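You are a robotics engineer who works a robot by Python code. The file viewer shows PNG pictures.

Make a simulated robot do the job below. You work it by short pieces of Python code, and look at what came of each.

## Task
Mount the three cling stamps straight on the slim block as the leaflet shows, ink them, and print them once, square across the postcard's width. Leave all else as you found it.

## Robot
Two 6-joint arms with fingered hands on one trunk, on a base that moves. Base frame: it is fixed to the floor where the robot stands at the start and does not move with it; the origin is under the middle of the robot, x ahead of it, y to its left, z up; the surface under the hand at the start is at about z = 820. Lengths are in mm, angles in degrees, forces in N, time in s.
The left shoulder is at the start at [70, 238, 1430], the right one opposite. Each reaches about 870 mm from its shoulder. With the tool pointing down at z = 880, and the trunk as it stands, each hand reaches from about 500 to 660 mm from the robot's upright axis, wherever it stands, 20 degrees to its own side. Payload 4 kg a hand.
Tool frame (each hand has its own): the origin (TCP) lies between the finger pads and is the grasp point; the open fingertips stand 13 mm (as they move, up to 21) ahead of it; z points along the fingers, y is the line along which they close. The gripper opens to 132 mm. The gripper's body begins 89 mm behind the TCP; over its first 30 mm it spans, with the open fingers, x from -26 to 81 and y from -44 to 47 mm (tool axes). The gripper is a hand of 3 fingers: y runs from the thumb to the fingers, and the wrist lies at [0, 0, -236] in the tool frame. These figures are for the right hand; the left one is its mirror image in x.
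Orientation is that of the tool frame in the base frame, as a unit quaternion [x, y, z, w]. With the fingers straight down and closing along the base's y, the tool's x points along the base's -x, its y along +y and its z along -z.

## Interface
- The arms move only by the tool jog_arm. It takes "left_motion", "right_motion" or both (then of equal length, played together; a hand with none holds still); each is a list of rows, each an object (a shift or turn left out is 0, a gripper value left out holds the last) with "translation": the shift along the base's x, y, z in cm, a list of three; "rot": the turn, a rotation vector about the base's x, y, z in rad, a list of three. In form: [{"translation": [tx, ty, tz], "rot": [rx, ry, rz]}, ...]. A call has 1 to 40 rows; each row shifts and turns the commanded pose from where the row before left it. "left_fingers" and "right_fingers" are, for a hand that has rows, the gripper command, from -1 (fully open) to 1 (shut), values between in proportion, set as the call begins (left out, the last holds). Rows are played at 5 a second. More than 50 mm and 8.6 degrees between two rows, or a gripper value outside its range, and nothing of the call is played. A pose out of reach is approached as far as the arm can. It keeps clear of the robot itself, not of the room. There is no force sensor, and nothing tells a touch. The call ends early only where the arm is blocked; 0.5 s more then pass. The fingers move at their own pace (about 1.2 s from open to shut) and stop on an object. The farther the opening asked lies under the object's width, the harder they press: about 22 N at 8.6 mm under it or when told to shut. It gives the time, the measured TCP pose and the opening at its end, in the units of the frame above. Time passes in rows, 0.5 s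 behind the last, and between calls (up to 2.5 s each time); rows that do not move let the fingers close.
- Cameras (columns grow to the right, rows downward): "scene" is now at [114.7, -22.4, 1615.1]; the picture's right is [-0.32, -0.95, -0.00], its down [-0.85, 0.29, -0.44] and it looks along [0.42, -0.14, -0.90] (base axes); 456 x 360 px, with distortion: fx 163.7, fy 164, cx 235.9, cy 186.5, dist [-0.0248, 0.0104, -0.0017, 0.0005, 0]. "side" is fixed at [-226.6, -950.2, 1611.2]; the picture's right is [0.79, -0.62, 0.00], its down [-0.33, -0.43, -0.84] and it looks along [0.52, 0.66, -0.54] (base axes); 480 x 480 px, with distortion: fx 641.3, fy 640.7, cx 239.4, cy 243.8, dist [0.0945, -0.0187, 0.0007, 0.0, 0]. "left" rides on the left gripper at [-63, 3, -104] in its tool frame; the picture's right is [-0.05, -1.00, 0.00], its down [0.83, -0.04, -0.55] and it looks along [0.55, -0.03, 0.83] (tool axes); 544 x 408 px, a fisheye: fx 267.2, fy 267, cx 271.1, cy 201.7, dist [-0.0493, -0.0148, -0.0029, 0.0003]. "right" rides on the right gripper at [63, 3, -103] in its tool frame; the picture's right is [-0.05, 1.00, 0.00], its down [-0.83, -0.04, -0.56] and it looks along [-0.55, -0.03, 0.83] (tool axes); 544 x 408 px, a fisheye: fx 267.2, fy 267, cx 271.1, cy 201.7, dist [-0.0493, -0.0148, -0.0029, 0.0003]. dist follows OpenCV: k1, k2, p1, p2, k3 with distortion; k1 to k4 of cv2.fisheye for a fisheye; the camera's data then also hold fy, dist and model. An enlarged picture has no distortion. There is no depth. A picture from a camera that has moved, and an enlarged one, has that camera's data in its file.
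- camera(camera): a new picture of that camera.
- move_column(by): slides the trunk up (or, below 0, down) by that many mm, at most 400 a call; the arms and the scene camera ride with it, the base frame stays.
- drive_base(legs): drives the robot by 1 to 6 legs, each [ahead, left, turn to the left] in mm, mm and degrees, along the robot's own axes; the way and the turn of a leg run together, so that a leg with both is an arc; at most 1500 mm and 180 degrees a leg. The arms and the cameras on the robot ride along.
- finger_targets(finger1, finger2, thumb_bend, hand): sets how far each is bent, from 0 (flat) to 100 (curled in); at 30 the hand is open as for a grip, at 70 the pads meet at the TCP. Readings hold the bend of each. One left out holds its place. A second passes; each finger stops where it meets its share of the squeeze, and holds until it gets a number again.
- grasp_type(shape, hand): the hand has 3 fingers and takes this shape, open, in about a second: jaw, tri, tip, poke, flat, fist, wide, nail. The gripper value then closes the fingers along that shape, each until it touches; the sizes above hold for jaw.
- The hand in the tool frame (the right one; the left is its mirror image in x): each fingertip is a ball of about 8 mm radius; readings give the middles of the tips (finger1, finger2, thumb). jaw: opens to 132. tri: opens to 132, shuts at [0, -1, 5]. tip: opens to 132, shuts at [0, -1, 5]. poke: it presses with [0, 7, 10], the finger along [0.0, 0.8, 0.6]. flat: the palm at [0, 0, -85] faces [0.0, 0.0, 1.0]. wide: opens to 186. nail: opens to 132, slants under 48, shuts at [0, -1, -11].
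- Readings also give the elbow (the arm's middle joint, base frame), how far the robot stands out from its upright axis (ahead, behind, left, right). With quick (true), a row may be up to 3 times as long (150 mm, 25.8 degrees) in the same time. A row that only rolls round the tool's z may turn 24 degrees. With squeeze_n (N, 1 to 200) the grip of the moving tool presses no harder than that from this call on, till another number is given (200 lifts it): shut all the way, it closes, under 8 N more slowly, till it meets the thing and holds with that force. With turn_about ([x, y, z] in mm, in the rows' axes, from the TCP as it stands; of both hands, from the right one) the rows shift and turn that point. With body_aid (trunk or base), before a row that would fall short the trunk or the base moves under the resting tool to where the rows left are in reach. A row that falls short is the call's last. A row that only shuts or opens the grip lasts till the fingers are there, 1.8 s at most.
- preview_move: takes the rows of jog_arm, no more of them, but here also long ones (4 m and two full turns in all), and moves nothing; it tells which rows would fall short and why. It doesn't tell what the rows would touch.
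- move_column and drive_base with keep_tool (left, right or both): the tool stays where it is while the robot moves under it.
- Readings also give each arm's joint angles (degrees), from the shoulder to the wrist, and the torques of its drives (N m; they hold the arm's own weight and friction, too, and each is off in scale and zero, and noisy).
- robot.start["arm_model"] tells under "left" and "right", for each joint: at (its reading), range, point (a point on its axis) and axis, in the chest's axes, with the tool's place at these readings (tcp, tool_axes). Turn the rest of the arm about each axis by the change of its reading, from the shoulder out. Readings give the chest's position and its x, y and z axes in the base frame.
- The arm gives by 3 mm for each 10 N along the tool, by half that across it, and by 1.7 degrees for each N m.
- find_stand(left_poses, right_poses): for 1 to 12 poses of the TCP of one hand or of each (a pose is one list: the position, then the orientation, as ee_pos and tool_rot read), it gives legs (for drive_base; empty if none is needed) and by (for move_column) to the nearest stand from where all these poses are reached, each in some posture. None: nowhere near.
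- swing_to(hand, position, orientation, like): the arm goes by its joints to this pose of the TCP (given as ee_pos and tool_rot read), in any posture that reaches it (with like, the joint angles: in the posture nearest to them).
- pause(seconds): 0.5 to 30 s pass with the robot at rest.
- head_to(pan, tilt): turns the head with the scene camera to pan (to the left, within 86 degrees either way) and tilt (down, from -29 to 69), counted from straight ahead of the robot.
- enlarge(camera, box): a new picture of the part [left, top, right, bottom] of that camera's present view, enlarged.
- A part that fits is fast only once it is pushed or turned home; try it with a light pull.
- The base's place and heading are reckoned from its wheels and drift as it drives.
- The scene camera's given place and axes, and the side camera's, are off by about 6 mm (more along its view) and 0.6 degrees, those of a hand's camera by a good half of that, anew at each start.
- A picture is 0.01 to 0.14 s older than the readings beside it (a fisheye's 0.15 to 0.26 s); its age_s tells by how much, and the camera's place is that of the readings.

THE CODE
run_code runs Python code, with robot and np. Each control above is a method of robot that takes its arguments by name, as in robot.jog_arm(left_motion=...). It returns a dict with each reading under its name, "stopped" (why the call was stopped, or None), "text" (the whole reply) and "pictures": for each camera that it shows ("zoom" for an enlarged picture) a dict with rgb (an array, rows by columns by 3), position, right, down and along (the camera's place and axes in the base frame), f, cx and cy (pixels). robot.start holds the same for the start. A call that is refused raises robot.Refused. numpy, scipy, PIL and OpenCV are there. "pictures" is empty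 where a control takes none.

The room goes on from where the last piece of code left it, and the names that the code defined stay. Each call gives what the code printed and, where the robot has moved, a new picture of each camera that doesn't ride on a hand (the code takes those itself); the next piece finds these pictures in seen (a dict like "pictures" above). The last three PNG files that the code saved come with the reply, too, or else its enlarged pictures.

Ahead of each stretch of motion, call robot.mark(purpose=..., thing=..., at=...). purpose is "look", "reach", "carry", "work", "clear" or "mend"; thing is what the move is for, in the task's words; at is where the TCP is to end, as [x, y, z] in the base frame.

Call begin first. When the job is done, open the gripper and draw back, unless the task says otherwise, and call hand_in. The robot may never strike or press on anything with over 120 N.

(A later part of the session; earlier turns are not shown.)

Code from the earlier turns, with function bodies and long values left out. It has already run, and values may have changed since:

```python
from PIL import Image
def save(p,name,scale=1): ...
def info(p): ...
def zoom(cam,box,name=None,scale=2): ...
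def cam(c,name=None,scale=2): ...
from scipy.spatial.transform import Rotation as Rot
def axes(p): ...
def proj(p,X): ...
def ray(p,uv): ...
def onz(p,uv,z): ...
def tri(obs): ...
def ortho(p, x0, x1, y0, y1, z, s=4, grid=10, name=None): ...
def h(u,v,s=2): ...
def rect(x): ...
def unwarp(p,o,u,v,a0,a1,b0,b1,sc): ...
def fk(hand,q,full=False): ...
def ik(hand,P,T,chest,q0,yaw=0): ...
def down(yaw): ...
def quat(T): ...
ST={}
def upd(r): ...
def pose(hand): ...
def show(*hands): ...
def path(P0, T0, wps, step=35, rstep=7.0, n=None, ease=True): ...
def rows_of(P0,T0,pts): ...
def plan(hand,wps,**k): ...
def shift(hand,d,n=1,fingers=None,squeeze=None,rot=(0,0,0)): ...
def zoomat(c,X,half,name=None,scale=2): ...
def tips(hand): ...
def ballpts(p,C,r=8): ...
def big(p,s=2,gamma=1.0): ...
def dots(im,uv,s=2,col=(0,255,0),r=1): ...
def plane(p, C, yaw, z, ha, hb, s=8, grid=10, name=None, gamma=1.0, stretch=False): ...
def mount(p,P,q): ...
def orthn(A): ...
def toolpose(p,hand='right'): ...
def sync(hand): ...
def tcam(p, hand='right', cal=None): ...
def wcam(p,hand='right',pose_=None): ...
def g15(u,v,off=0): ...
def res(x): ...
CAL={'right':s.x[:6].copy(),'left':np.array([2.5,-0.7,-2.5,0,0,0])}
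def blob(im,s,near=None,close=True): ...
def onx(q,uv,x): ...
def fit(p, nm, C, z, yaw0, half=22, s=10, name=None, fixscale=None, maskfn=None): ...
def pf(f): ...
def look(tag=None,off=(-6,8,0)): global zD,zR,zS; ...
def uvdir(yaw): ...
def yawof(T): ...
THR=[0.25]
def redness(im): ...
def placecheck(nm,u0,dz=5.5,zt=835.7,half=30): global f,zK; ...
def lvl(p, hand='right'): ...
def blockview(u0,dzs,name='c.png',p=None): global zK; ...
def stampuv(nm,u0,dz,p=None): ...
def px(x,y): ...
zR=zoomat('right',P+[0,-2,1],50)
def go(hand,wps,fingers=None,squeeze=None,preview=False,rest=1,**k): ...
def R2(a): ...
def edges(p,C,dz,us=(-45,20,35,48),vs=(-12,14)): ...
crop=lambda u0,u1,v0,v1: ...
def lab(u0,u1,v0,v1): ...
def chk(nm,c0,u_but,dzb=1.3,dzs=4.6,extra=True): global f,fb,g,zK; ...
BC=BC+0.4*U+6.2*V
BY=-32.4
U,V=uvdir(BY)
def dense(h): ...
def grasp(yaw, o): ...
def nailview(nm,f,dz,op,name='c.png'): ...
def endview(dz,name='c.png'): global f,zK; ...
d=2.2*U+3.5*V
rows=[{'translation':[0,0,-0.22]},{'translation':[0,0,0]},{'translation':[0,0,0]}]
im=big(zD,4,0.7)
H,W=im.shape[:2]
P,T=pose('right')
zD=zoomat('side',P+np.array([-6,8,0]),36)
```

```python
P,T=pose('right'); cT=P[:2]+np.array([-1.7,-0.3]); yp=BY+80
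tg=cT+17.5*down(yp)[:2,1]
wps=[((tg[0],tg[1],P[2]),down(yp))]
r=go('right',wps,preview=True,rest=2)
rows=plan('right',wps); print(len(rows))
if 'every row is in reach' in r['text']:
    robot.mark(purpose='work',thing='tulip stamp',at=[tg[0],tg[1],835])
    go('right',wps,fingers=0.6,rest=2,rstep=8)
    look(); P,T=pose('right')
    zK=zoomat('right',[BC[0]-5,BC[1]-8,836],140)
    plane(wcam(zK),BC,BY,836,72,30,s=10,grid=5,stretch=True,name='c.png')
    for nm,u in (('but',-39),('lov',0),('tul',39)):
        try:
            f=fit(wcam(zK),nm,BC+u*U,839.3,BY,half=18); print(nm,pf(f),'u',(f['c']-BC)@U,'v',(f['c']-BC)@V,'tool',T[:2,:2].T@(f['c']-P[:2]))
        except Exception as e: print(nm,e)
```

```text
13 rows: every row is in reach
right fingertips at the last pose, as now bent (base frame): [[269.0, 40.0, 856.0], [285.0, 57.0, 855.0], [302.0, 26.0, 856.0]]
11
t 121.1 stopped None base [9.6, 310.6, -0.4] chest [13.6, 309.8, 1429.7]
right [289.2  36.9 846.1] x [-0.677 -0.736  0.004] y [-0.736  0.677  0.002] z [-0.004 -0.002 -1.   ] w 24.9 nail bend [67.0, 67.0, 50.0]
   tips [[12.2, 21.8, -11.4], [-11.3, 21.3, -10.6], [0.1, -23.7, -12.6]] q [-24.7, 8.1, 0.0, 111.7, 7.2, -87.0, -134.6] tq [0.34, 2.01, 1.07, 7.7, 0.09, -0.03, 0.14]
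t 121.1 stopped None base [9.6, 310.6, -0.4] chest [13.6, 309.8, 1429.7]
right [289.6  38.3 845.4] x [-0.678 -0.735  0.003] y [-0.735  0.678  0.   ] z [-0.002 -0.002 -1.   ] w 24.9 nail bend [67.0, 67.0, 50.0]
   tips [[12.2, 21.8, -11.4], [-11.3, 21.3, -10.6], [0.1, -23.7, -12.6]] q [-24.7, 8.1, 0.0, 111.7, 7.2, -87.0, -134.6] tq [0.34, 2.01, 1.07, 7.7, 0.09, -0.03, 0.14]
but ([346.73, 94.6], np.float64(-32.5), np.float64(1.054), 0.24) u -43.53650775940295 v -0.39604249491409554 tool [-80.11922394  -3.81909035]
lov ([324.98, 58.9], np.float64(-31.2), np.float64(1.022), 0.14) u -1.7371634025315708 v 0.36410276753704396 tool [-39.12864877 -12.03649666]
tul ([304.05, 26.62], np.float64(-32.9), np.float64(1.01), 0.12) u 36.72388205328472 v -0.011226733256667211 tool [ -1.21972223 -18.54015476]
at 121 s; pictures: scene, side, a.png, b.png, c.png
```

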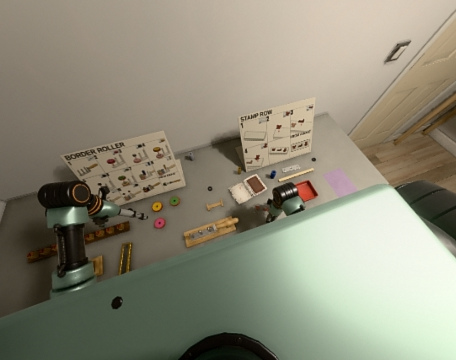

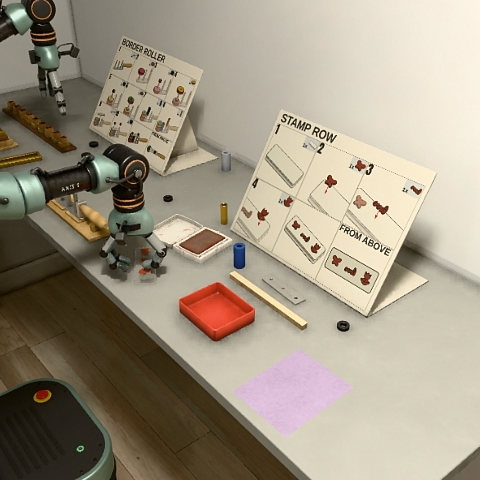

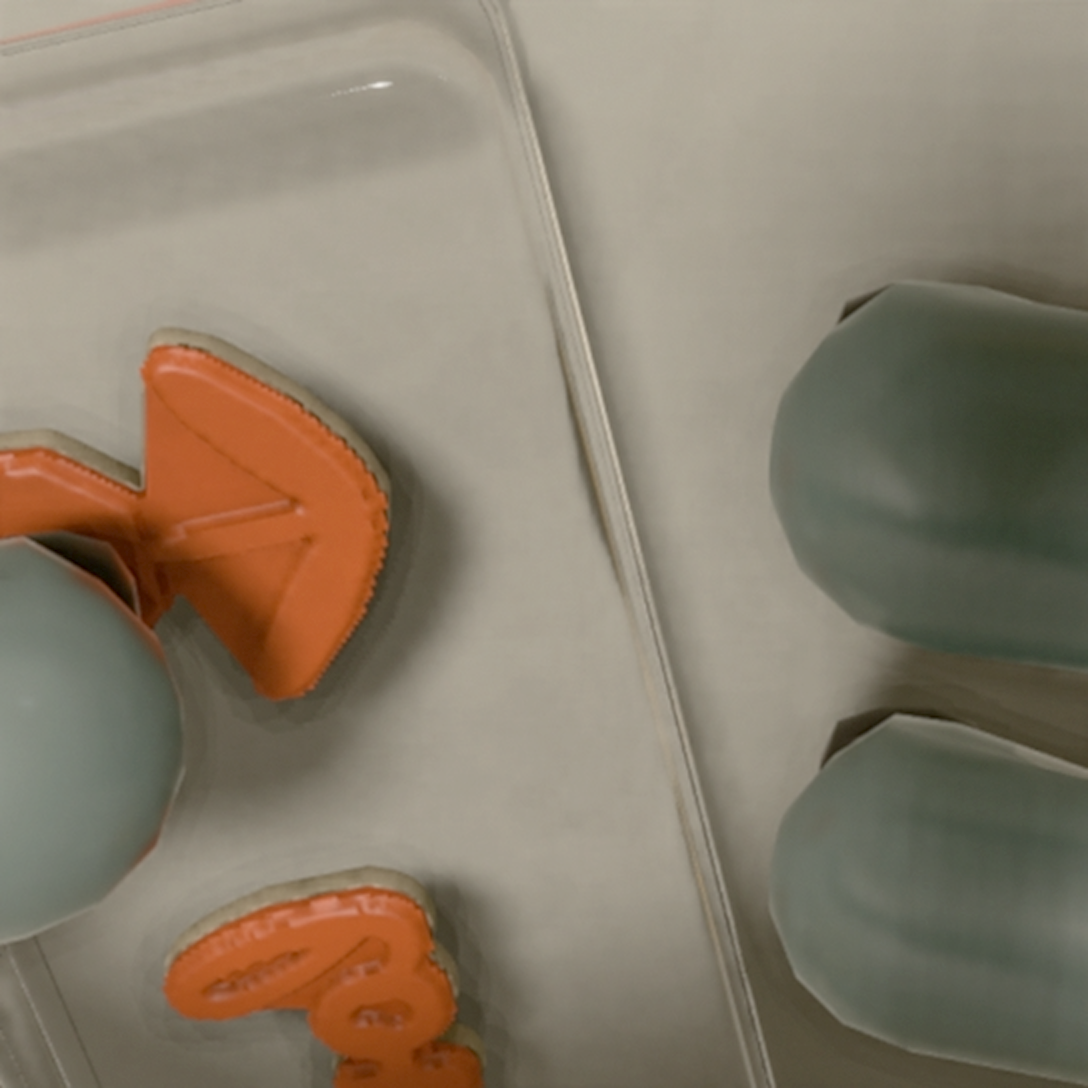

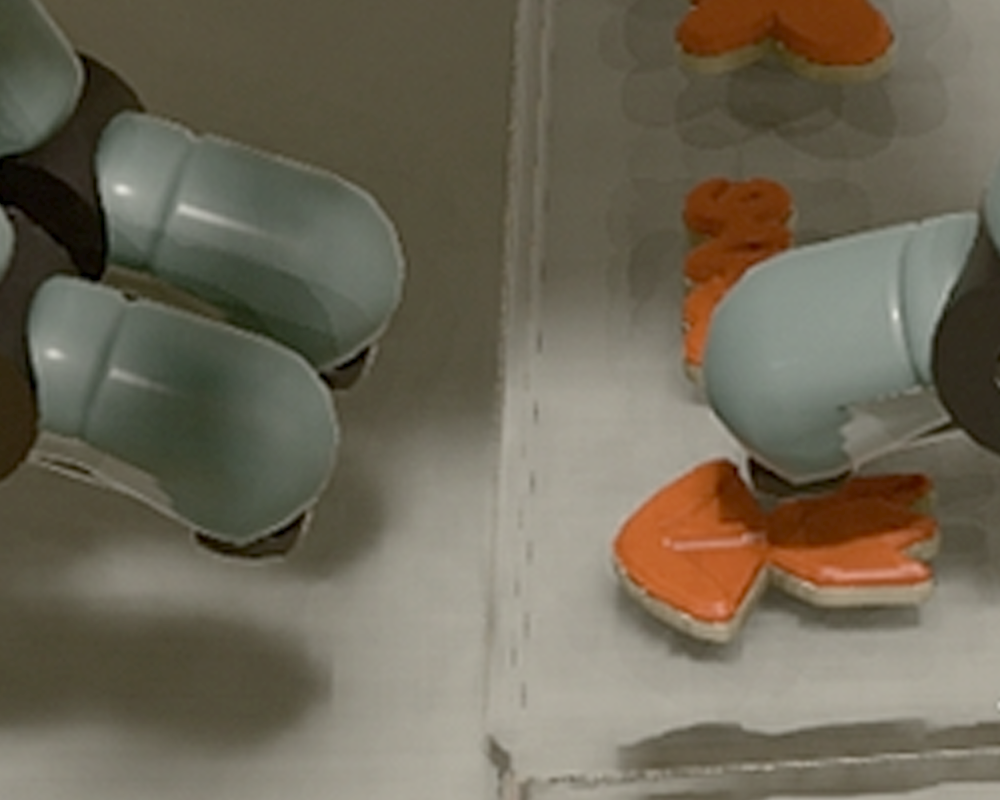

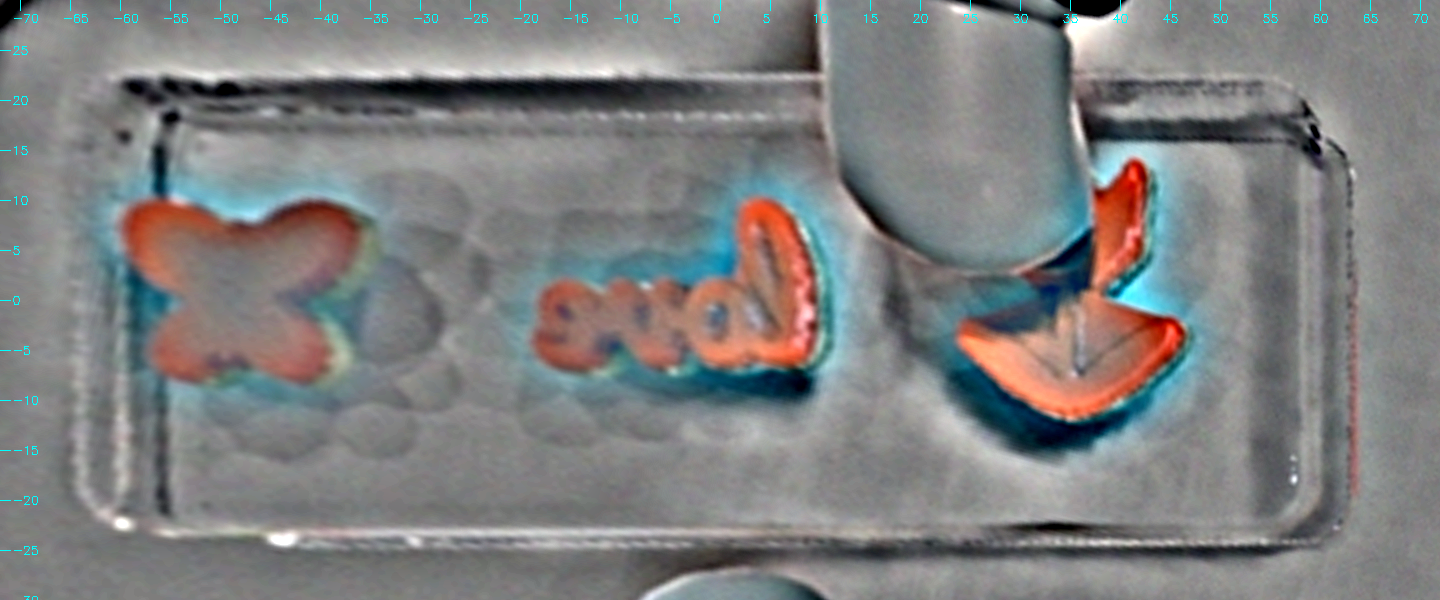

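```python
rows=[{'translation':[0,0,-0.45]},{'translation':[0,0,-0.55]},{'translation':[0,0,-0.45]},{'translation':[0,0,-0.4]}]
r=upd(robot.jog_arm(right_motion=rows)); look()
```

```text
t 122.3 stopped None base [9.6, 310.6, -0.4] chest [12.6, 310.4, 1429.8]
right [291.6  36.3 833.1] x [-0.678 -0.735 -0.001] y [-0.735  0.678 -0.016] z [ 0.013 -0.01  -1.   ] w 27.0 nail bend [67.0, 67.0, 51.0]
   tips [[12.2, 21.8, -11.4], [-11.3, 21.3, -10.6], [0.3, -20.6, -14.8]] q [-24.2, 7.7, 0.0, 109.2, 6.5, -84.2, -135.0] tq [-5.4, -1.01, 0.61, 0.48, 0.95, -0.28, -0.01]
at 122 s; pictures: scene, side, a.png, b.png
```

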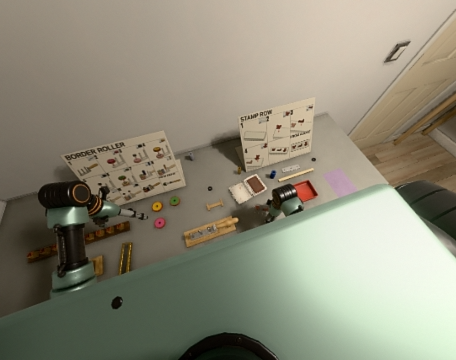

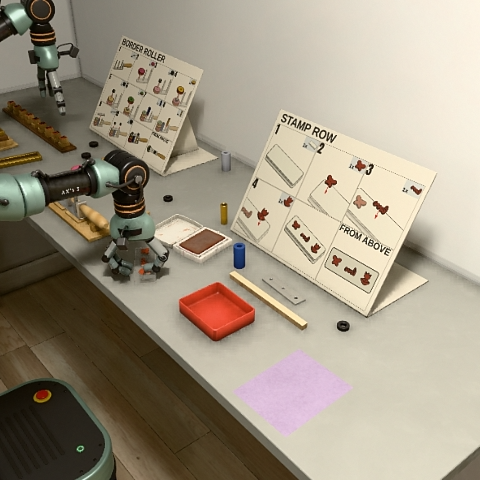

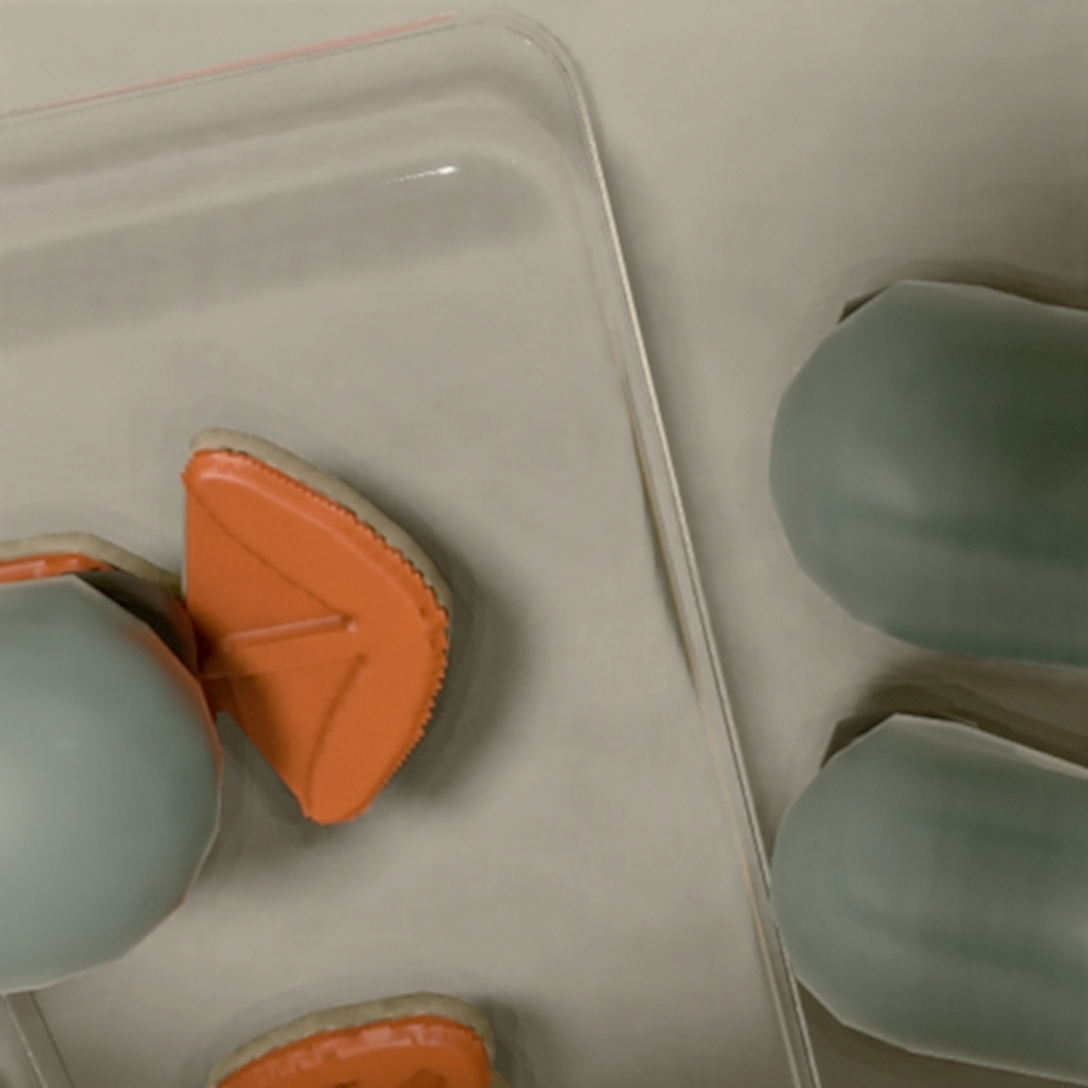

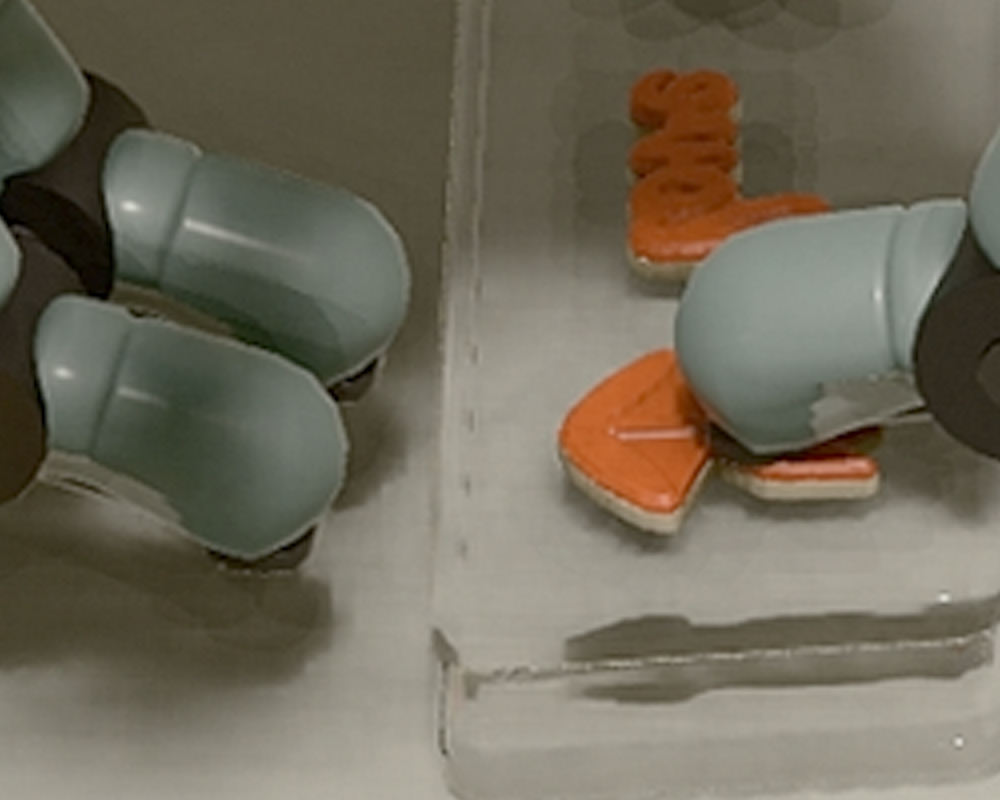

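```python
am=robot.start['arm_model']
for h_ in ('left','right'):
    print(h_, am[h_] if not isinstance(am[h_],dict) else {k:v for k,v in am[h_].items()})
sync('left'); show('left')
```

```text
left {'at': [23.53, -0.04, 0.0, 70.83, -0.06, -94.31, 89.93], 'range': [[-66.0, 170.0], [-23.0, 147.0], [0.0, 0.0], [2.0, 144.0], [-164.0, 164.0], [-115.0, 115.0], [-172.0, 172.0]], 'point': [[67.0, 169.3, 0.4], [67.0, 239.1, 0.3], [105.6, 238.9, -87.7], [223.0, 238.6, -281.3], [326.0, 238.5, -303.2], [539.8, 238.5, -286.4], [540.0, 238.5, -341.4]], 'axis': [[0.0, -1.0, 0.001], [0.916, 0.0004, 0.4012], [0.0, 0.0, 0.0], [-0.0003, -1.0, 0.0016], [-0.9969, 0.0001, -0.0782], [-0.0002, -1.0, 0.0006], [-0.0031, 0.0006, 1.0]], 'slides': [False, False, False, False, False, False, False], 'tcp': [540.6, 238.4, -522.8], 'tool_axes': [[-1.0, 0.0015, -0.0031], [0.0015, 1.0, -0.0006], [0.0031, -0.0006, -1.0]]}
right {'at': [-15.51, 63.96, 0.0, 110.12, 60.52, -83.88, -71.89], 'range': [[-66.0, 170.0], [-23.0, 147.0], [0.0, 0.0], [2.0, 144.0], [-164.0, 164.0], [-115.0, 115.0], [-172.0, 172.0]], 'point': [[67.0, -166.4, 0.7], [67.0, -236.2, 0.8], [55.8, -322.7, -39.8], [58.5, -524.4, -142.5], [160.6, -518.5, -167.6], [363.4, -452.2, -189.9], [363.6, -452.2, -244.9]], 'axis': [[0.0, -1.0, 0.001], [-0.9641, 0.0003, 0.2654], [0.0, 0.0, 0.0], [0.2384, -0.4381, 0.8667], [0.9454, 0.3089, -0.1039], [0.3108, -0.9505, 0.0018], [0.0031, -0.0009, -1.0]], 'slides': [False, False, False, False, False, False, False], 'tcp': [364.1, -452.4, -426.2], 'tool_axes': [[-1.0, 0.0001, -0.0031], [0.0001, 1.0, -0.0009], [0.0031, -0.0009, -1.0]]}
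t 122.3 stopped None base [9.6, 310.6, -0.4] chest [12.6, 310.4, 1429.8]
left [ 414.   631.8 1008.4] x [-0.984  0.181 -0.001] y [ 0.181  0.984 -0.001] z [ 0.001 -0.001 -1.   ] w 131.8 jaw bend [30.0, 30.0, 30.0]
   tips [[-11.9, 74.5, 5.7], [12.4, 73.8, 6.0], [-0.2, -74.5, 4.1]] q [1.1, 24.0, 0.0, 116.0, 26.6, -114.6, 91.1] tq [5.76, 4.83, 0.99, 4.41, -0.21, -0.08, -0.09]
at 122 s; pictures: none, as the robot has not moved
```

```python
def cont(hand,P0,T0,q0,wps,chest):
    pts=path(np.array(P0,float),T0,wps); q=np.array(q0,float); mm=1e9; e=0; dq=0; s5=1e9
    for p,t in pts:
        qn,err,mg=ik(hand,p,t,chest,q); dq=max(dq,np.abs(qn-q).max()); q=qn; mm=min(mm,mg); e=max(e,err); s5=min(s5,abs(q[5]))
    return q,e,mm,dq,s5
def TR(psi=0,phi=0,tilt=0):
    T=np.array([[-1,0,0],[0,0,1],[0,1,0]],float)  # cols: x=-X, y=+Z, z=+Y
    return Rot.from_euler('z',psi,degrees=True).as_matrix()@Rot.from_euler('x',-tilt,degrees=True).as_matrix()@T@Rot.from_euler('z',phi,degrees=True).as_matrix()
def TLof(Tr): # left: x=-V=-(right y), z=-(right z)
    x=-Tr[:,1]; z=-Tr[:,2]; return np.stack([x,np.cross(z,x),z],1)
ch=np.array([0,0,1430.])
qR=ST['right_joint angles']; PR,TR0=pose('right'); PRr=PR-[10,310.6,0]+[0,0,40]
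qL0,e,m=ik('left',[324,203,834],down(-32.4),ch,ST['left_joint angles']); print(qL0.round(),e,m)
for x in (380,430,480):
  for y in (0,):
    for z in (1000,1080,1160):
      for phi in (0,-30,30):
        Tr=TR(0,phi); Tl=TLof(Tr); Ph=np.array([x,y,z])
        a=cont('right',PRr,TR0,qR,[(Ph-110*Tr[:,2],Tr),(Ph,None)],ch)
        b=cont('left',[324,203,880],down(-32.4),qL0,[(Ph,Tl)],ch)
        print(x,y,z,phi,'R',a[0].round(),np.round(a[1:],1),'L',b[0].round(),np.round(b[1:],1))
```

```text
[-16.  -7.   0. 103.  -7. -87.  56.] 3.136674566808458e-12 15.664327018059662
380 0 1000 0 R [  -3.   -0.    0.   78.   90.  -90. -105.] [ 0.  16.6 11.1 90. ] L [ -3.  -0.   0.  78.  90. -90. -15.] [ 0.  15.1 10.3 76.4]
380 0 1000 -30 R [  -3.   -0.    0.   78.   90.  -90. -135.] [ 0.  21.  12.2 88.9] L [ -3.  -0.   0.  78.  90. -90. -45.] [ 0.  14.5 10.4 68.5]
380 0 1000 30 R [ -3.  -0.   0.  78.  90. -90. -75.] [ 0.   7.5  9.9 90. ] L [ -3.  -0.   0.  78.  90. -90.  15.] [ 0.  15.6  9.8 83.2]
380 0 1080 0 R [ -6.  -0.   0.  96.  90. -90. -90.] [ 0.  14.6 12.5 89. ] L [ -6.  -0.   0.  96.  90. -90.   0.] [ 0.  15.  10.8 79.7]
380 0 1080 -30 R [  -6.   -0.    0.   96.   90.  -90. -120.] [ 0.  20.3 13.7 87.8] L [ -6.  -0.   0.  96.  90. -90. -30.] [ 0.  14.5 10.9 72. ]
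380 0 1080 30 R [ -6.  -0.   0.  96.  90. -90. -60.] [ 0.   4.9 10.7 89. ] L [ -6.  -0.   0.  96.  90. -90.  30.] [ 0.  15.5 10.4 86.3]
380 0 1160 0 R [ -5.  -0.   0. 110.  90. -90. -75.] [ 0.  12.8 14.1 83.1] L [ -5.  -1.   0. 110.  89. -90.  15.] [ 0.  14.9 11.3 82.8]
380 0 1160 -30 R [  -5.   -0.    0.  110.   90.  -90. -105.] [ 0.  18.4 15.4 82.8] L [ -5.  -1.   0. 110.  89. -90. -15.] [ 0.  14.4 11.3 75.3]
380 0 1160 30 R [ -5.  -0.   0. 110.  90. -90. -45.] [ 0.   3.  11.8 83.1] L [ -5.  -1.   0. 110.  89. -90.  45.] [ 0.  15.3 11.  88.6]
430 0 1000 0 R [   7.   -0.    0.   67.   90.  -90. -106.] [ 0.  13.4 10.6 90. ] L [  7.  -0.   0.  67.  90. -90. -16.] [ 0.  15.2 10.  77.5]
430 0 1000 -30 R [   7.   -0.    0.   67.   90.  -90. -136.] [ 0.  19.2 11.8 90. ] L [  7.  -0.   0.  67.  90. -90. -46.] [ 0.  14.6 10.2 69.8]
430 0 1000 30 R [  7.  -0.   0.  67.  90. -90. -76.] [ 0.   5.3 10.1 90. ] L [  7.  -0.   0.  67.  90. -90.  14.] [ 0.  15.6  9.6 84. ]
430 0 1080 0 R [  3.  -0.   0.  86.  90. -90. -90.] [ 0.  10.8 11.9 90. ] L [  3.  -0.   0.  86.  90. -90.  -0.] [ 0.  15.1 10.5 81.1]
430 0 1080 -30 R [   3.   -0.    0.   86.   90.  -90. -120.] [ 0.  19.  13.1 90. ] L [  3.  -0.   0.  86.  90. -90. -30.] [ 0.  14.5 10.6 73.7]
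430 0 1080 30 R [  3.  -0.   0.  86.  90. -90. -60.] [ 0.   1.6 10.9 90. ] L [  3.  -0.   0.  86.  90. -90.  30.] [ 0.  15.5 10.1 87.3]
430 0 1160 0 R [  3.  -0.   0. 100.  90. -90. -76.] [ 0.   8.9 13.4 87.6] L [  3.  -0.   0. 101.  89. -90.  14.] [ 0.  15.  11.1 84.5]
430 0 1160 -30 R [   3.   -0.    0.  100.   90.  -90. -106.] [ 0.  16.9 14.7 87.5] L [  3.  -0.   0. 101.  89. -90. -16.] [ 0.  14.4 11.1 77.4]
430 0 1160 30 R [  3.  -0.   0. 100.  90. -90. -46.] [ 2.4  0.  11.7 87.6] L [  3.  -0.   0. 101.  89. -90.  44.] [ 0.  14.9 10.7 89.7]
480 0 1000 0 R [  18.   -0.    0.   53.   90.  -90. -110.] [ 0.  11.3 10.2 90. ] L [ 18.  -0.   0.  53.  90. -90. -20.] [ 0.  15.2  9.7 78.3]
480 0 1000 -30 R [  18.   -0.    0.   53.   90.  -90. -140.] [ 0.  17.3 11.5 90. ] L [ 18.  -0.   0.  53.  90. -90. -50.] [ 0.  14.6 10.  70.8]
480 0 1000 30 R [ 18.  -0.   0.  53.  90. -90. -80.] [ 0.   4.2 10.3 90. ] L [ 18.  -0.   0.  53.  90. -90.  10.] [ 0.  15.7  9.3 84.5]
480 0 1080 0 R [ 13.  -0.   0.  75.  90. -90. -93.] [ 0.   7.6 11.2 90. ] L [ 12.  -0.   0.  75.  90. -90.  -3.] [ 0.  15.2 10.3 82.1]
480 0 1080 -30 R [  13.   -0.    0.   75.   90.  -90. -123.] [ 0.  16.2 12.4 90. ] L [ 12.  -0.   0.  75.  90. -90. -33.] [ 0.  14.5 10.4 74.9]
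480 0 1080 30 R [ 13.  -0.   0.  75.  90. -90. -63.] [ 1.2  0.  11.1 90. ] L [ 12.  -0.   0.  75.  90. -90.  27.] [ 0.  15.6  9.8 87.9]
480 0 1160 0 R [ 12.  -0.   0.  89.  90. -90. -78.] [ 0.   4.6 12.6 90. ] L [ 12.  -0.   0.  90.  90. -90.  12.] [ 0.  15.1 10.8 85.7]
480 0 1160 -30 R [  12.   -0.    0.   90.   90.  -90. -108.] [ 0.  14.  13.9 90. ] L [ 12.  -0.   0.  90.  90. -90. -18.] [ 0.  14.5 10.9 78.9]
480 0 1160 30 R [ 12.  -0.   0.  89.  90. -90. -48.] [10.4  0.  11.9 90. ] L [ 12.  -0.   0.  90.  90. -90.  42.] [ 0.  14.6 10.4 90. ]
at 122 s; pictures: none, as the robot has not moved
```

```python
P,T=pose('right')
Tr=TR(-0.4); Ppre=np.array([9.6+400,310.6-95-3,1050])
robot.mark(purpose='clear',thing='tulip stamp',at=Ppre.tolist())
rows=[{'translation':[0,0,d/10]} for d in (0,3,3,4,5,9,14)]
# commanded pose before these rows: 826.5 high, level, yaw yp
P0=np.array([289.6,38.2,826.6+38]); T0=down(yp)
pts=path(P0,T0,[(P0+[12,8,50],Rot.from_rotvec([0.15,0,0]).as_matrix()@down(yp-5)),(Ppre,Tr)],step=38,rstep=7.6)
rows+=rows_of(P0,T0,pts)
r=robot.preview_move(right_motion=rows); print(len(rows),r['text'])
if 'every row is in reach' in r['text']:
    upd(robot.jog_arm(right_motion=rows)); show('right')
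    upd(robot.grasp_type(shape='jaw',hand='right')); show('right')
    zD=zoomat('side',[BC[0]-6,BC[1]+8,839],40)
    _=plane(zD,BC+[-6,8],BY,839,80,40,s=9,grid=5,stretch=True,name='c.png')
    im=big(zD,2,0.7); Image.fromarray(im).save('b.png')
```

```text
22 every row is in reach
right fingertips at the last pose, as now bent (base frame): [[397.0, 201.0, 1070.0], [421.0, 201.0, 1070.0], [409.0, 197.0, 1029.0]]
t 127.7 stopped None base [9.6, 310.6, -0.4] chest [14.6, 310.1, 1429.4]
right [ 409.4  212.8 1049.6] x [-1.     0.008  0.006] y [ 0.006 -0.     1.   ] z [ 0.008  1.    -0.   ] w 26.5 nail bend [67.0, 67.0, 52.0]
   tips [[12.2, 21.8, -11.4], [-11.3, 21.3, -10.6], [0.1, -22.0, -11.1]] q [-2.5, 14.5, 0.0, 85.2, 104.5, -90.9, -96.9] tq [7.54, 2.78, 0.92, 7.55, 0.87, -0.17, 0.03]
t 128.6 stopped None base [9.6, 310.6, -0.4] chest [14.5, 310.0, 1429.4]
right [ 409.8  212.2 1051.4] x [-1.     0.008  0.006] y [ 0.006 -0.     1.   ] z [ 0.008  1.    -0.   ] w 130.1 jaw bend [32.0, 32.0, 32.0]
   tips [[12.1, 70.3, 5.2], [-12.2, 69.2, 5.2], [-0.4, -73.4, 4.7]] q [-2.6, 14.6, 0.0, 85.3, 104.6, -91.0, -96.9] tq [6.91, 2.48, 0.76, 7.59, 0.83, -0.12, 0.07]
at 129 s; pictures: scene, side, c.png, b.png
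```

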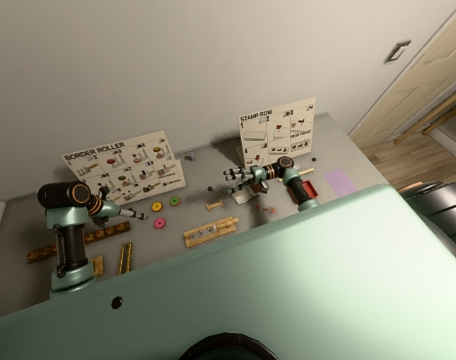

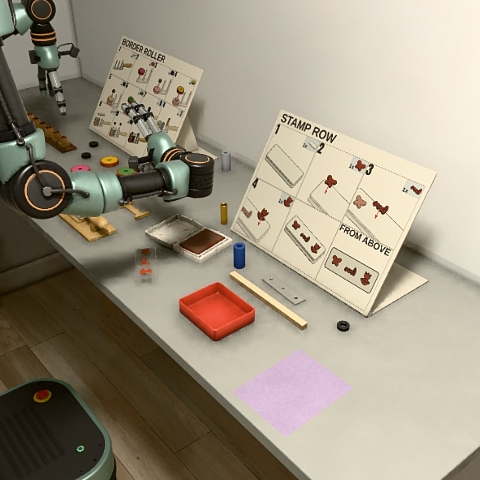

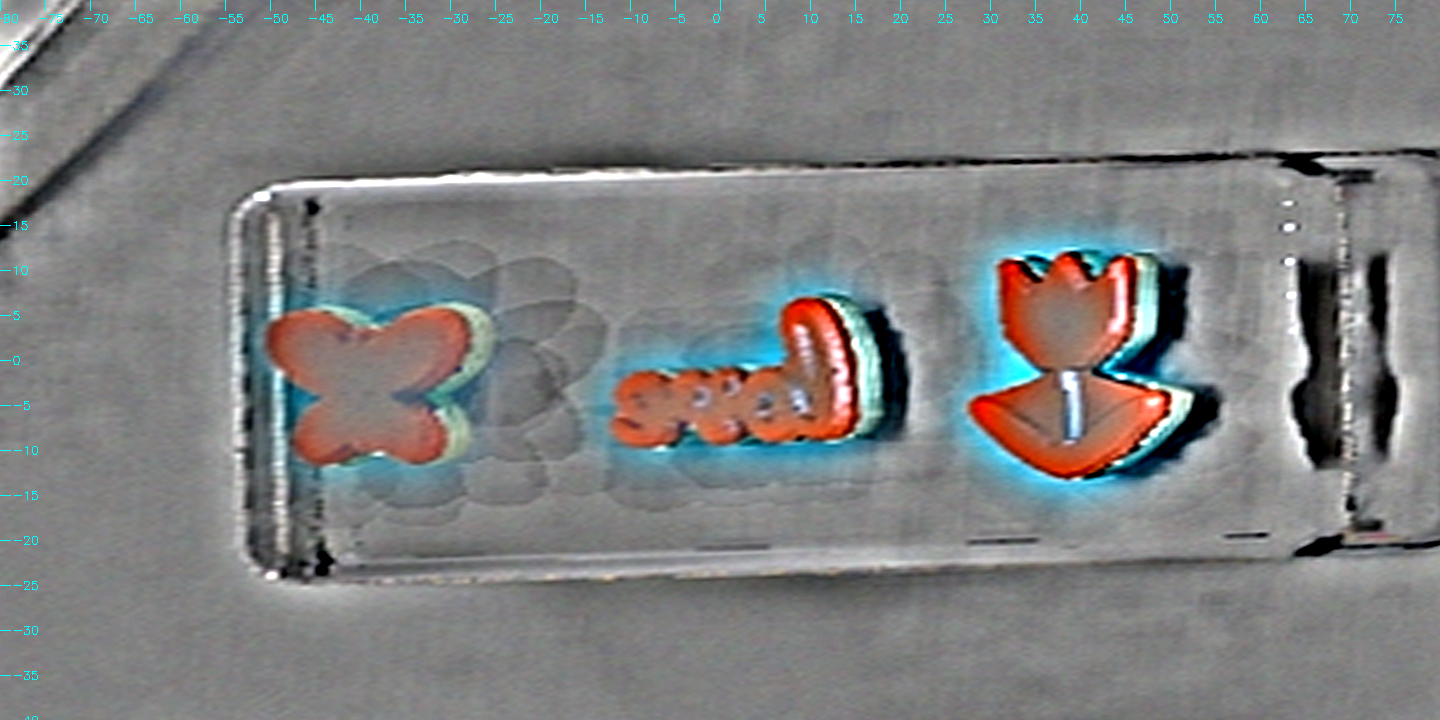

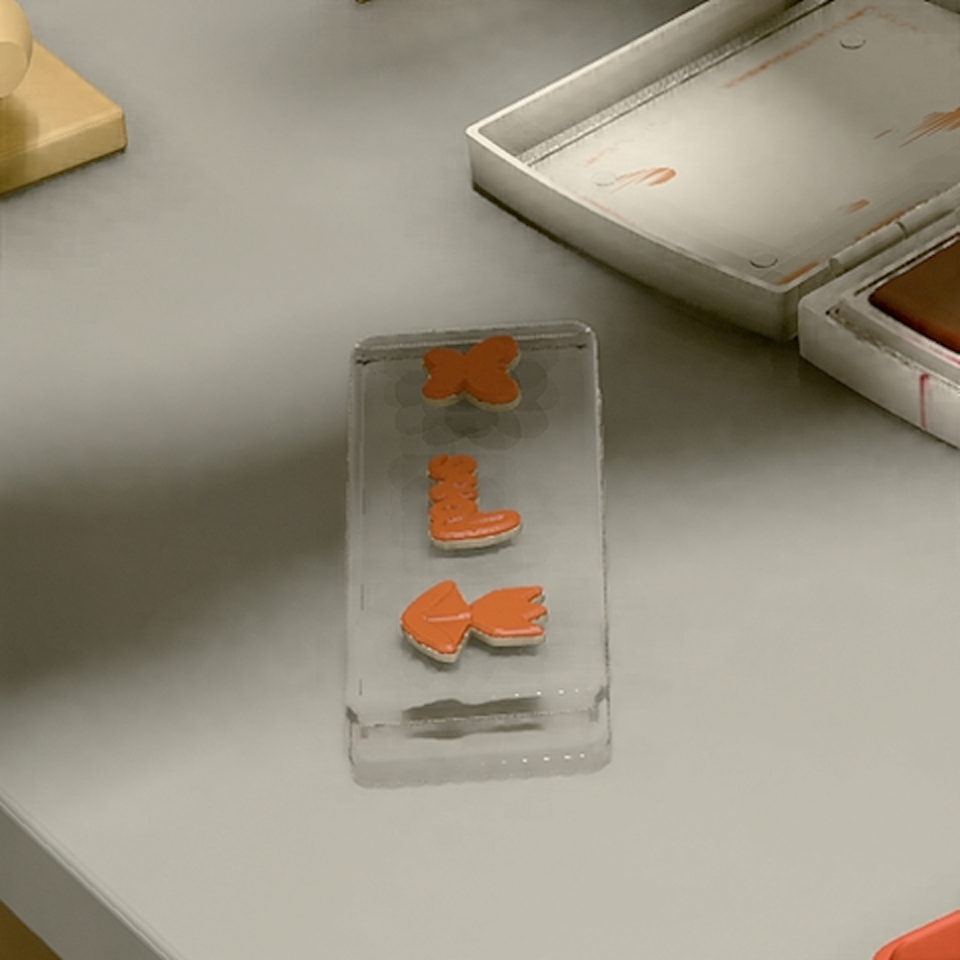

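```python
BC=BC+0.8*V; BY=-31.3; U,V=uvdir(BY)
bx,by,bh=ST['robot x, y, heading']
d=R2(-bh)@(np.array([0,-143.])-[bx,by]); print(d)
robot.mark(purpose='reach',thing='slim block',at=[BC[0],BC[1],834])
r=upd(robot.drive_base(legs=[[float(d[0]),float(d[1]),float(-bh)]])); show('left','right')
print(CAL)
```

```text
[  -6.43306638 -453.65596619]
t 131.9 stopped None base [7.8, -152.0, 0.3] chest [10.3, -154.8, 1430.1]
left [ 408.5  169.  1009.3] x [-0.985  0.173 -0.002] y [0.173 0.985 0.002] z [ 0.002  0.002 -1.   ] w 131.8 jaw bend [30.0, 30.0, 30.0]
   tips [[-11.9, 74.5, 5.7], [12.4, 73.8, 6.0], [-0.2, -74.5, 4.1]] q [1.0, 24.1, 0.0, 116.2, 26.8, -114.6, 91.3] tq [6.21, 4.65, 1.27, 4.64, -0.28, -0.07, -0.11]
right [ 406.1 -249.9 1050. ] x [-1.     0.003  0.006] y [ 0.006 -0.003  1.   ] z [0.003 1.    0.003] w 132.0 jaw bend [30.0, 30.0, 29.0]
   tips [[11.3, 73.1, 5.5], [-11.8, 73.2, 4.9], [0.7, -75.4, 3.5]] q [-2.6, 14.6, 0.0, 85.3, 104.6, -91.0, -96.9] tq [7.96, 2.88, 0.87, 7.83, 0.85, -0.11, 0.11]
{'right': array([ 2.19482984, -1.58200213, -3.47150391, -0.01680806, -0.01808384,
       -0.16866117]), 'left': array([ 2.5, -0.7, -2.5,  0. ,  0. ,  0. ])}
at 132 s; pictures: scene, side
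```

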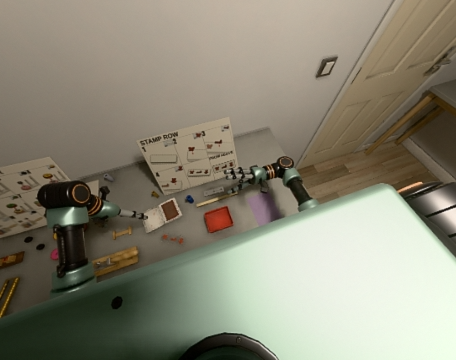

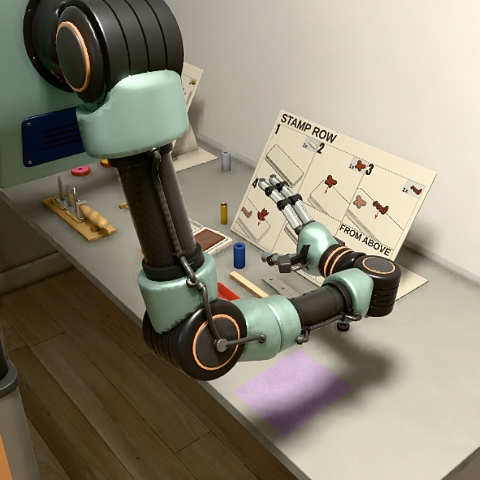

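```python
sync('left')
wps=[((345,85,930),down(-25)),((BC[0],BC[1],868),down(BY))]
r=go('left',wps,preview=True)
if 'every row is in reach' in r['text']:
    go('left',wps,rest=3)
    p=sync('left'); show('left'); P,T=pose('left')
    zL=zoomat('left',[BC[0],BC[1],838],150)
    plane(wcam(zL,'left'),BC,BY,836,80,36,s=9,grid=5,stretch=True,name='c.png')
    THR[0]=0.2
    for nm,u in (('but',-40),('lov',0),('tul',38)):
        try:
            f=fit(wcam(zL,'left'),nm,BC+u*U,839.3,BY,half=19); print(nm,pf(f),'u',(f['c']-BC)@U,'v',(f['c']-BC)@V)
        except Exception as e: print(nm,e)
    Image.fromarray(big(zL,2,0.8)).save('a.png')
```

```text
8 rows: every row is in reach
left fingertips at the last pose, as now bent (base frame): [[373.0, 115.0, 862.0], [352.0, 127.0, 862.0], [285.0, -6.0, 864.0]]
t 133.9 stopped None base [7.8, -152.0, 0.3] chest [9.0, -154.5, 1429.8]
left [324.1  59.9 867.9] x [-0.856  0.517  0.001] y [ 0.517  0.856 -0.002] z [-0.002 -0.001 -1.   ] w 131.8 jaw bend [30.0, 30.0, 30.0]
   tips [[-11.9, 74.5, 5.7], [12.4, 73.8, 6.0], [-0.2, -74.5, 4.1]] q [-18.1, -5.9, 0.0, 111.3, -5.5, -93.1, 56.6] tq [1.67, -0.7, 1.12, 5.56, -0.1, -0.09, -0.05]
t 133.9 stopped None base [7.8, -152.0, 0.3] chest [9.0, -154.5, 1429.8]
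left [325.   58.8 868.3] x [-0.855  0.518 -0.   ] y [ 0.518  0.855 -0.003] z [-0.001 -0.003 -1.   ] w 131.8 jaw bend [30.0, 30.0, 30.0]
   tips [[-11.9, 74.5, 5.7], [12.4, 73.8, 6.0], [-0.2, -74.5, 4.1]] q [-18.1, -5.9, 0.0, 111.3, -5.5, -93.1, 56.6] tq [1.67, -0.7, 1.12, 5.56, -0.1, -0.09, -0.05]
but ([346.66, 89.35], np.float64(-31.7), np.float64(1.004), 0.1) u -39.030583644288185 v 2.307106415790614
lov ([325.51, 54.02], np.float64(-30.1), np.float64(1.003), 0.16) u 2.1516688465440192 v 2.5861029000343625
tul ([305.72, 21.78], np.float64(-31.1), np.float64(0.992), 0.17) u 39.98161396946608 v 2.4233453805083465
at 134 s; pictures: scene, side, c.png, a.png
```

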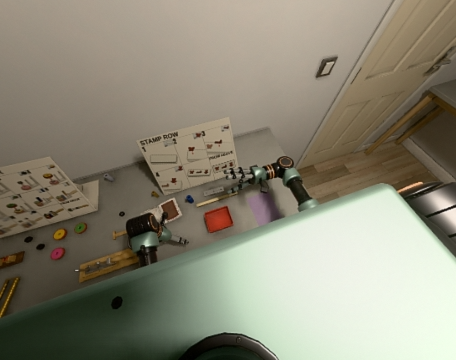

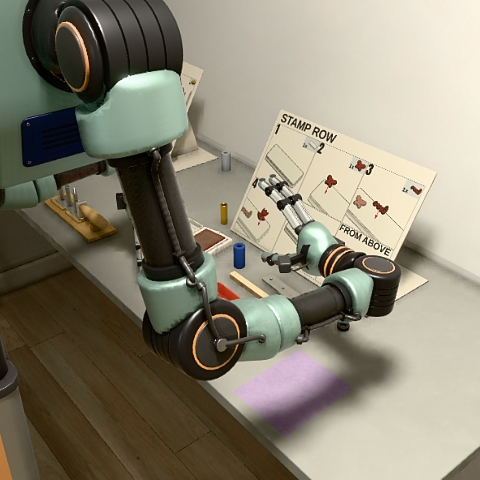

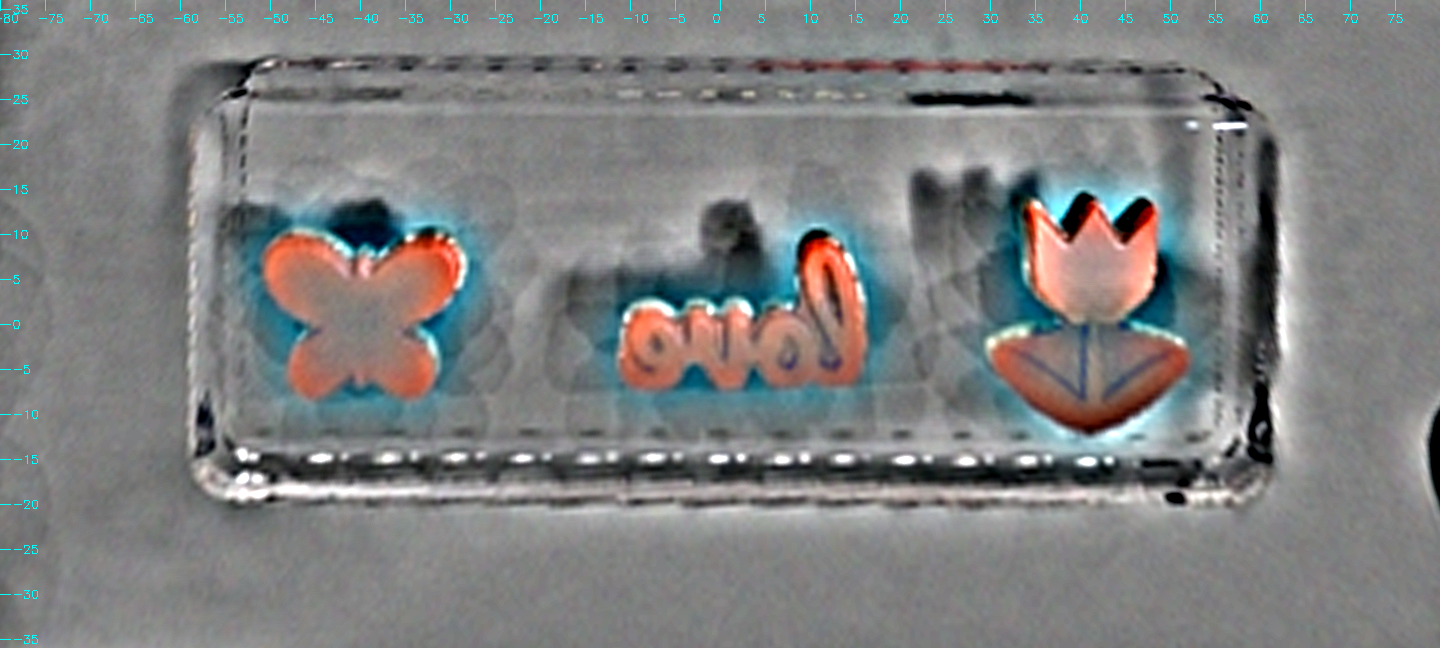

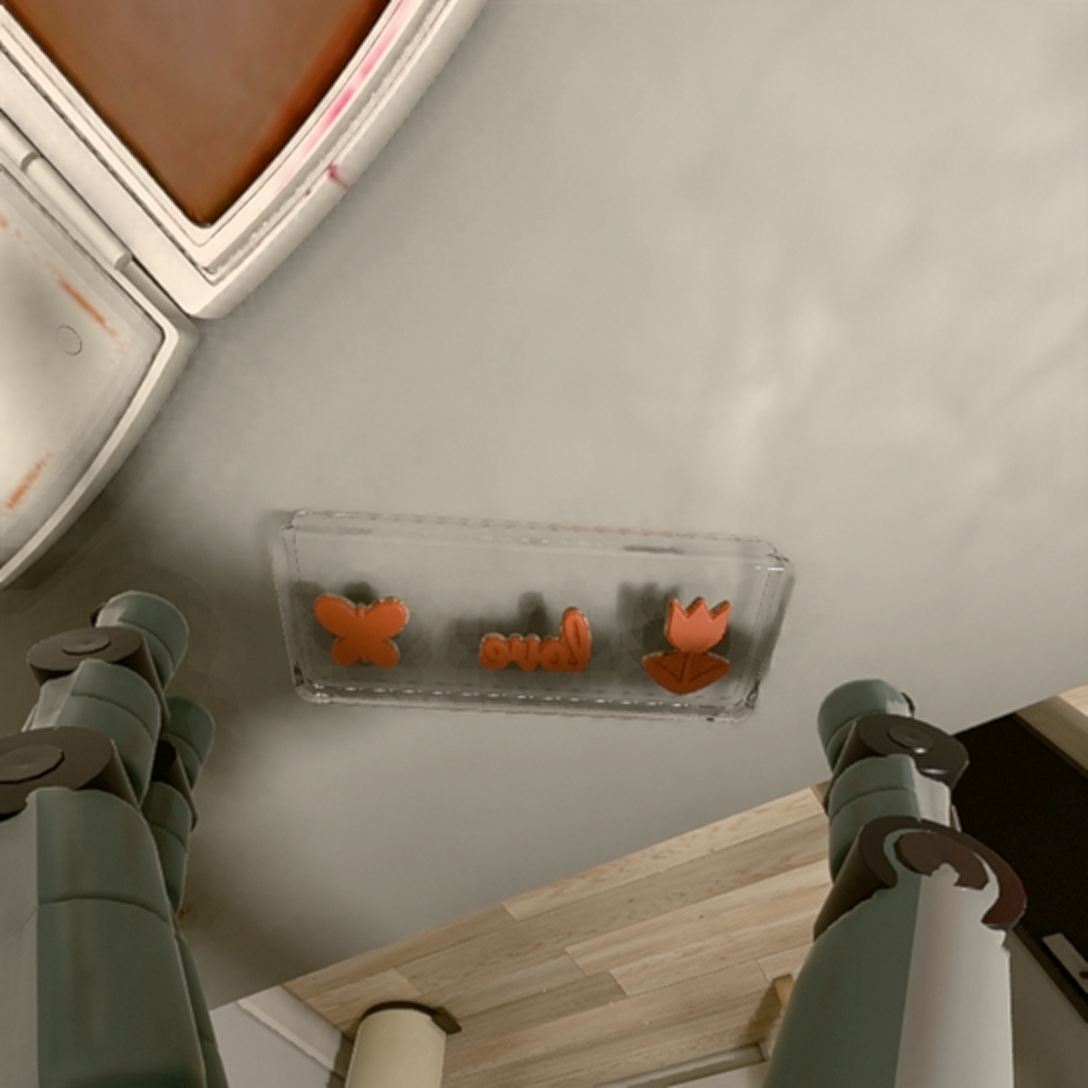

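```python
BC=BC+1.6*U+2.4*V; print(BC)
rows=[{'translation':[0.1,-0.25,-0.9]},{'translation':[0.02,-0.06,-1.1]},{'translation':[0,0,-0.7]},{'translation':[0,0,0]},{'translation':[0,0,0]}]
upd(robot.jog_arm(left_motion=rows))
def lookL(zt=836):
    global zL
    p=sync('left'); show('left'); P,T=pose('left')
    zL=zoomat('left',P+[0,0,-3],190)
    plane(wcam(zL,'left'),P[:2],BY,zt,88,36,s=8,grid=5,stretch=True,name='c.png')
    for nm,u in (('but',-40),('lov',0),('tul',38)):
        try:
            f=fit(lvl(zL,'left'),nm,u*U,zt+3.3-P[2],BY,half=19); print(nm,pf(f),'u',f['c']@U,'v',f['c']@V)
        except Exception as e: print(nm,e)
    Image.fromarray(big(zL,2,0.8)).save('a.png')
lookL()
```

```text
[325.63588832  54.58307944]
t 135.0 stopped None base [7.8, -152.0, 0.3] chest [9.1, -154.5, 1429.8]
left [324.5  57.1 840.8] x [-0.856  0.517  0.001] y [ 0.517  0.856 -0.001] z [-0.001  0.    -1.   ] w 131.8 jaw bend [30.0, 30.0, 30.0]
   tips [[-11.9, 74.5, 5.7], [12.4, 73.8, 6.0], [-0.2, -74.5, 4.1]] q [-17.5, -5.9, 0.0, 105.8, -5.5, -88.2, 57.2] tq [1.5, -1.15, 1.18, 5.37, -0.15, 0.06, -0.11]
but ([20.35, 34.18], np.float64(-32.3), np.float64(1.022), 0.18) u -39.77326640449888 v -0.36657960959873515
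lov ([-0.25, -1.72], np.float64(-29.6), np.float64(1.008), 0.17) u 1.5943926014932135 v 0.6824628414097967
tul ([-19.9, -33.89], np.float64(-31.7), np.float64(1.002), 0.33) u 39.29811956424282 v 0.6079365539209557
at 135 s; pictures: scene, side, c.png, a.png
```

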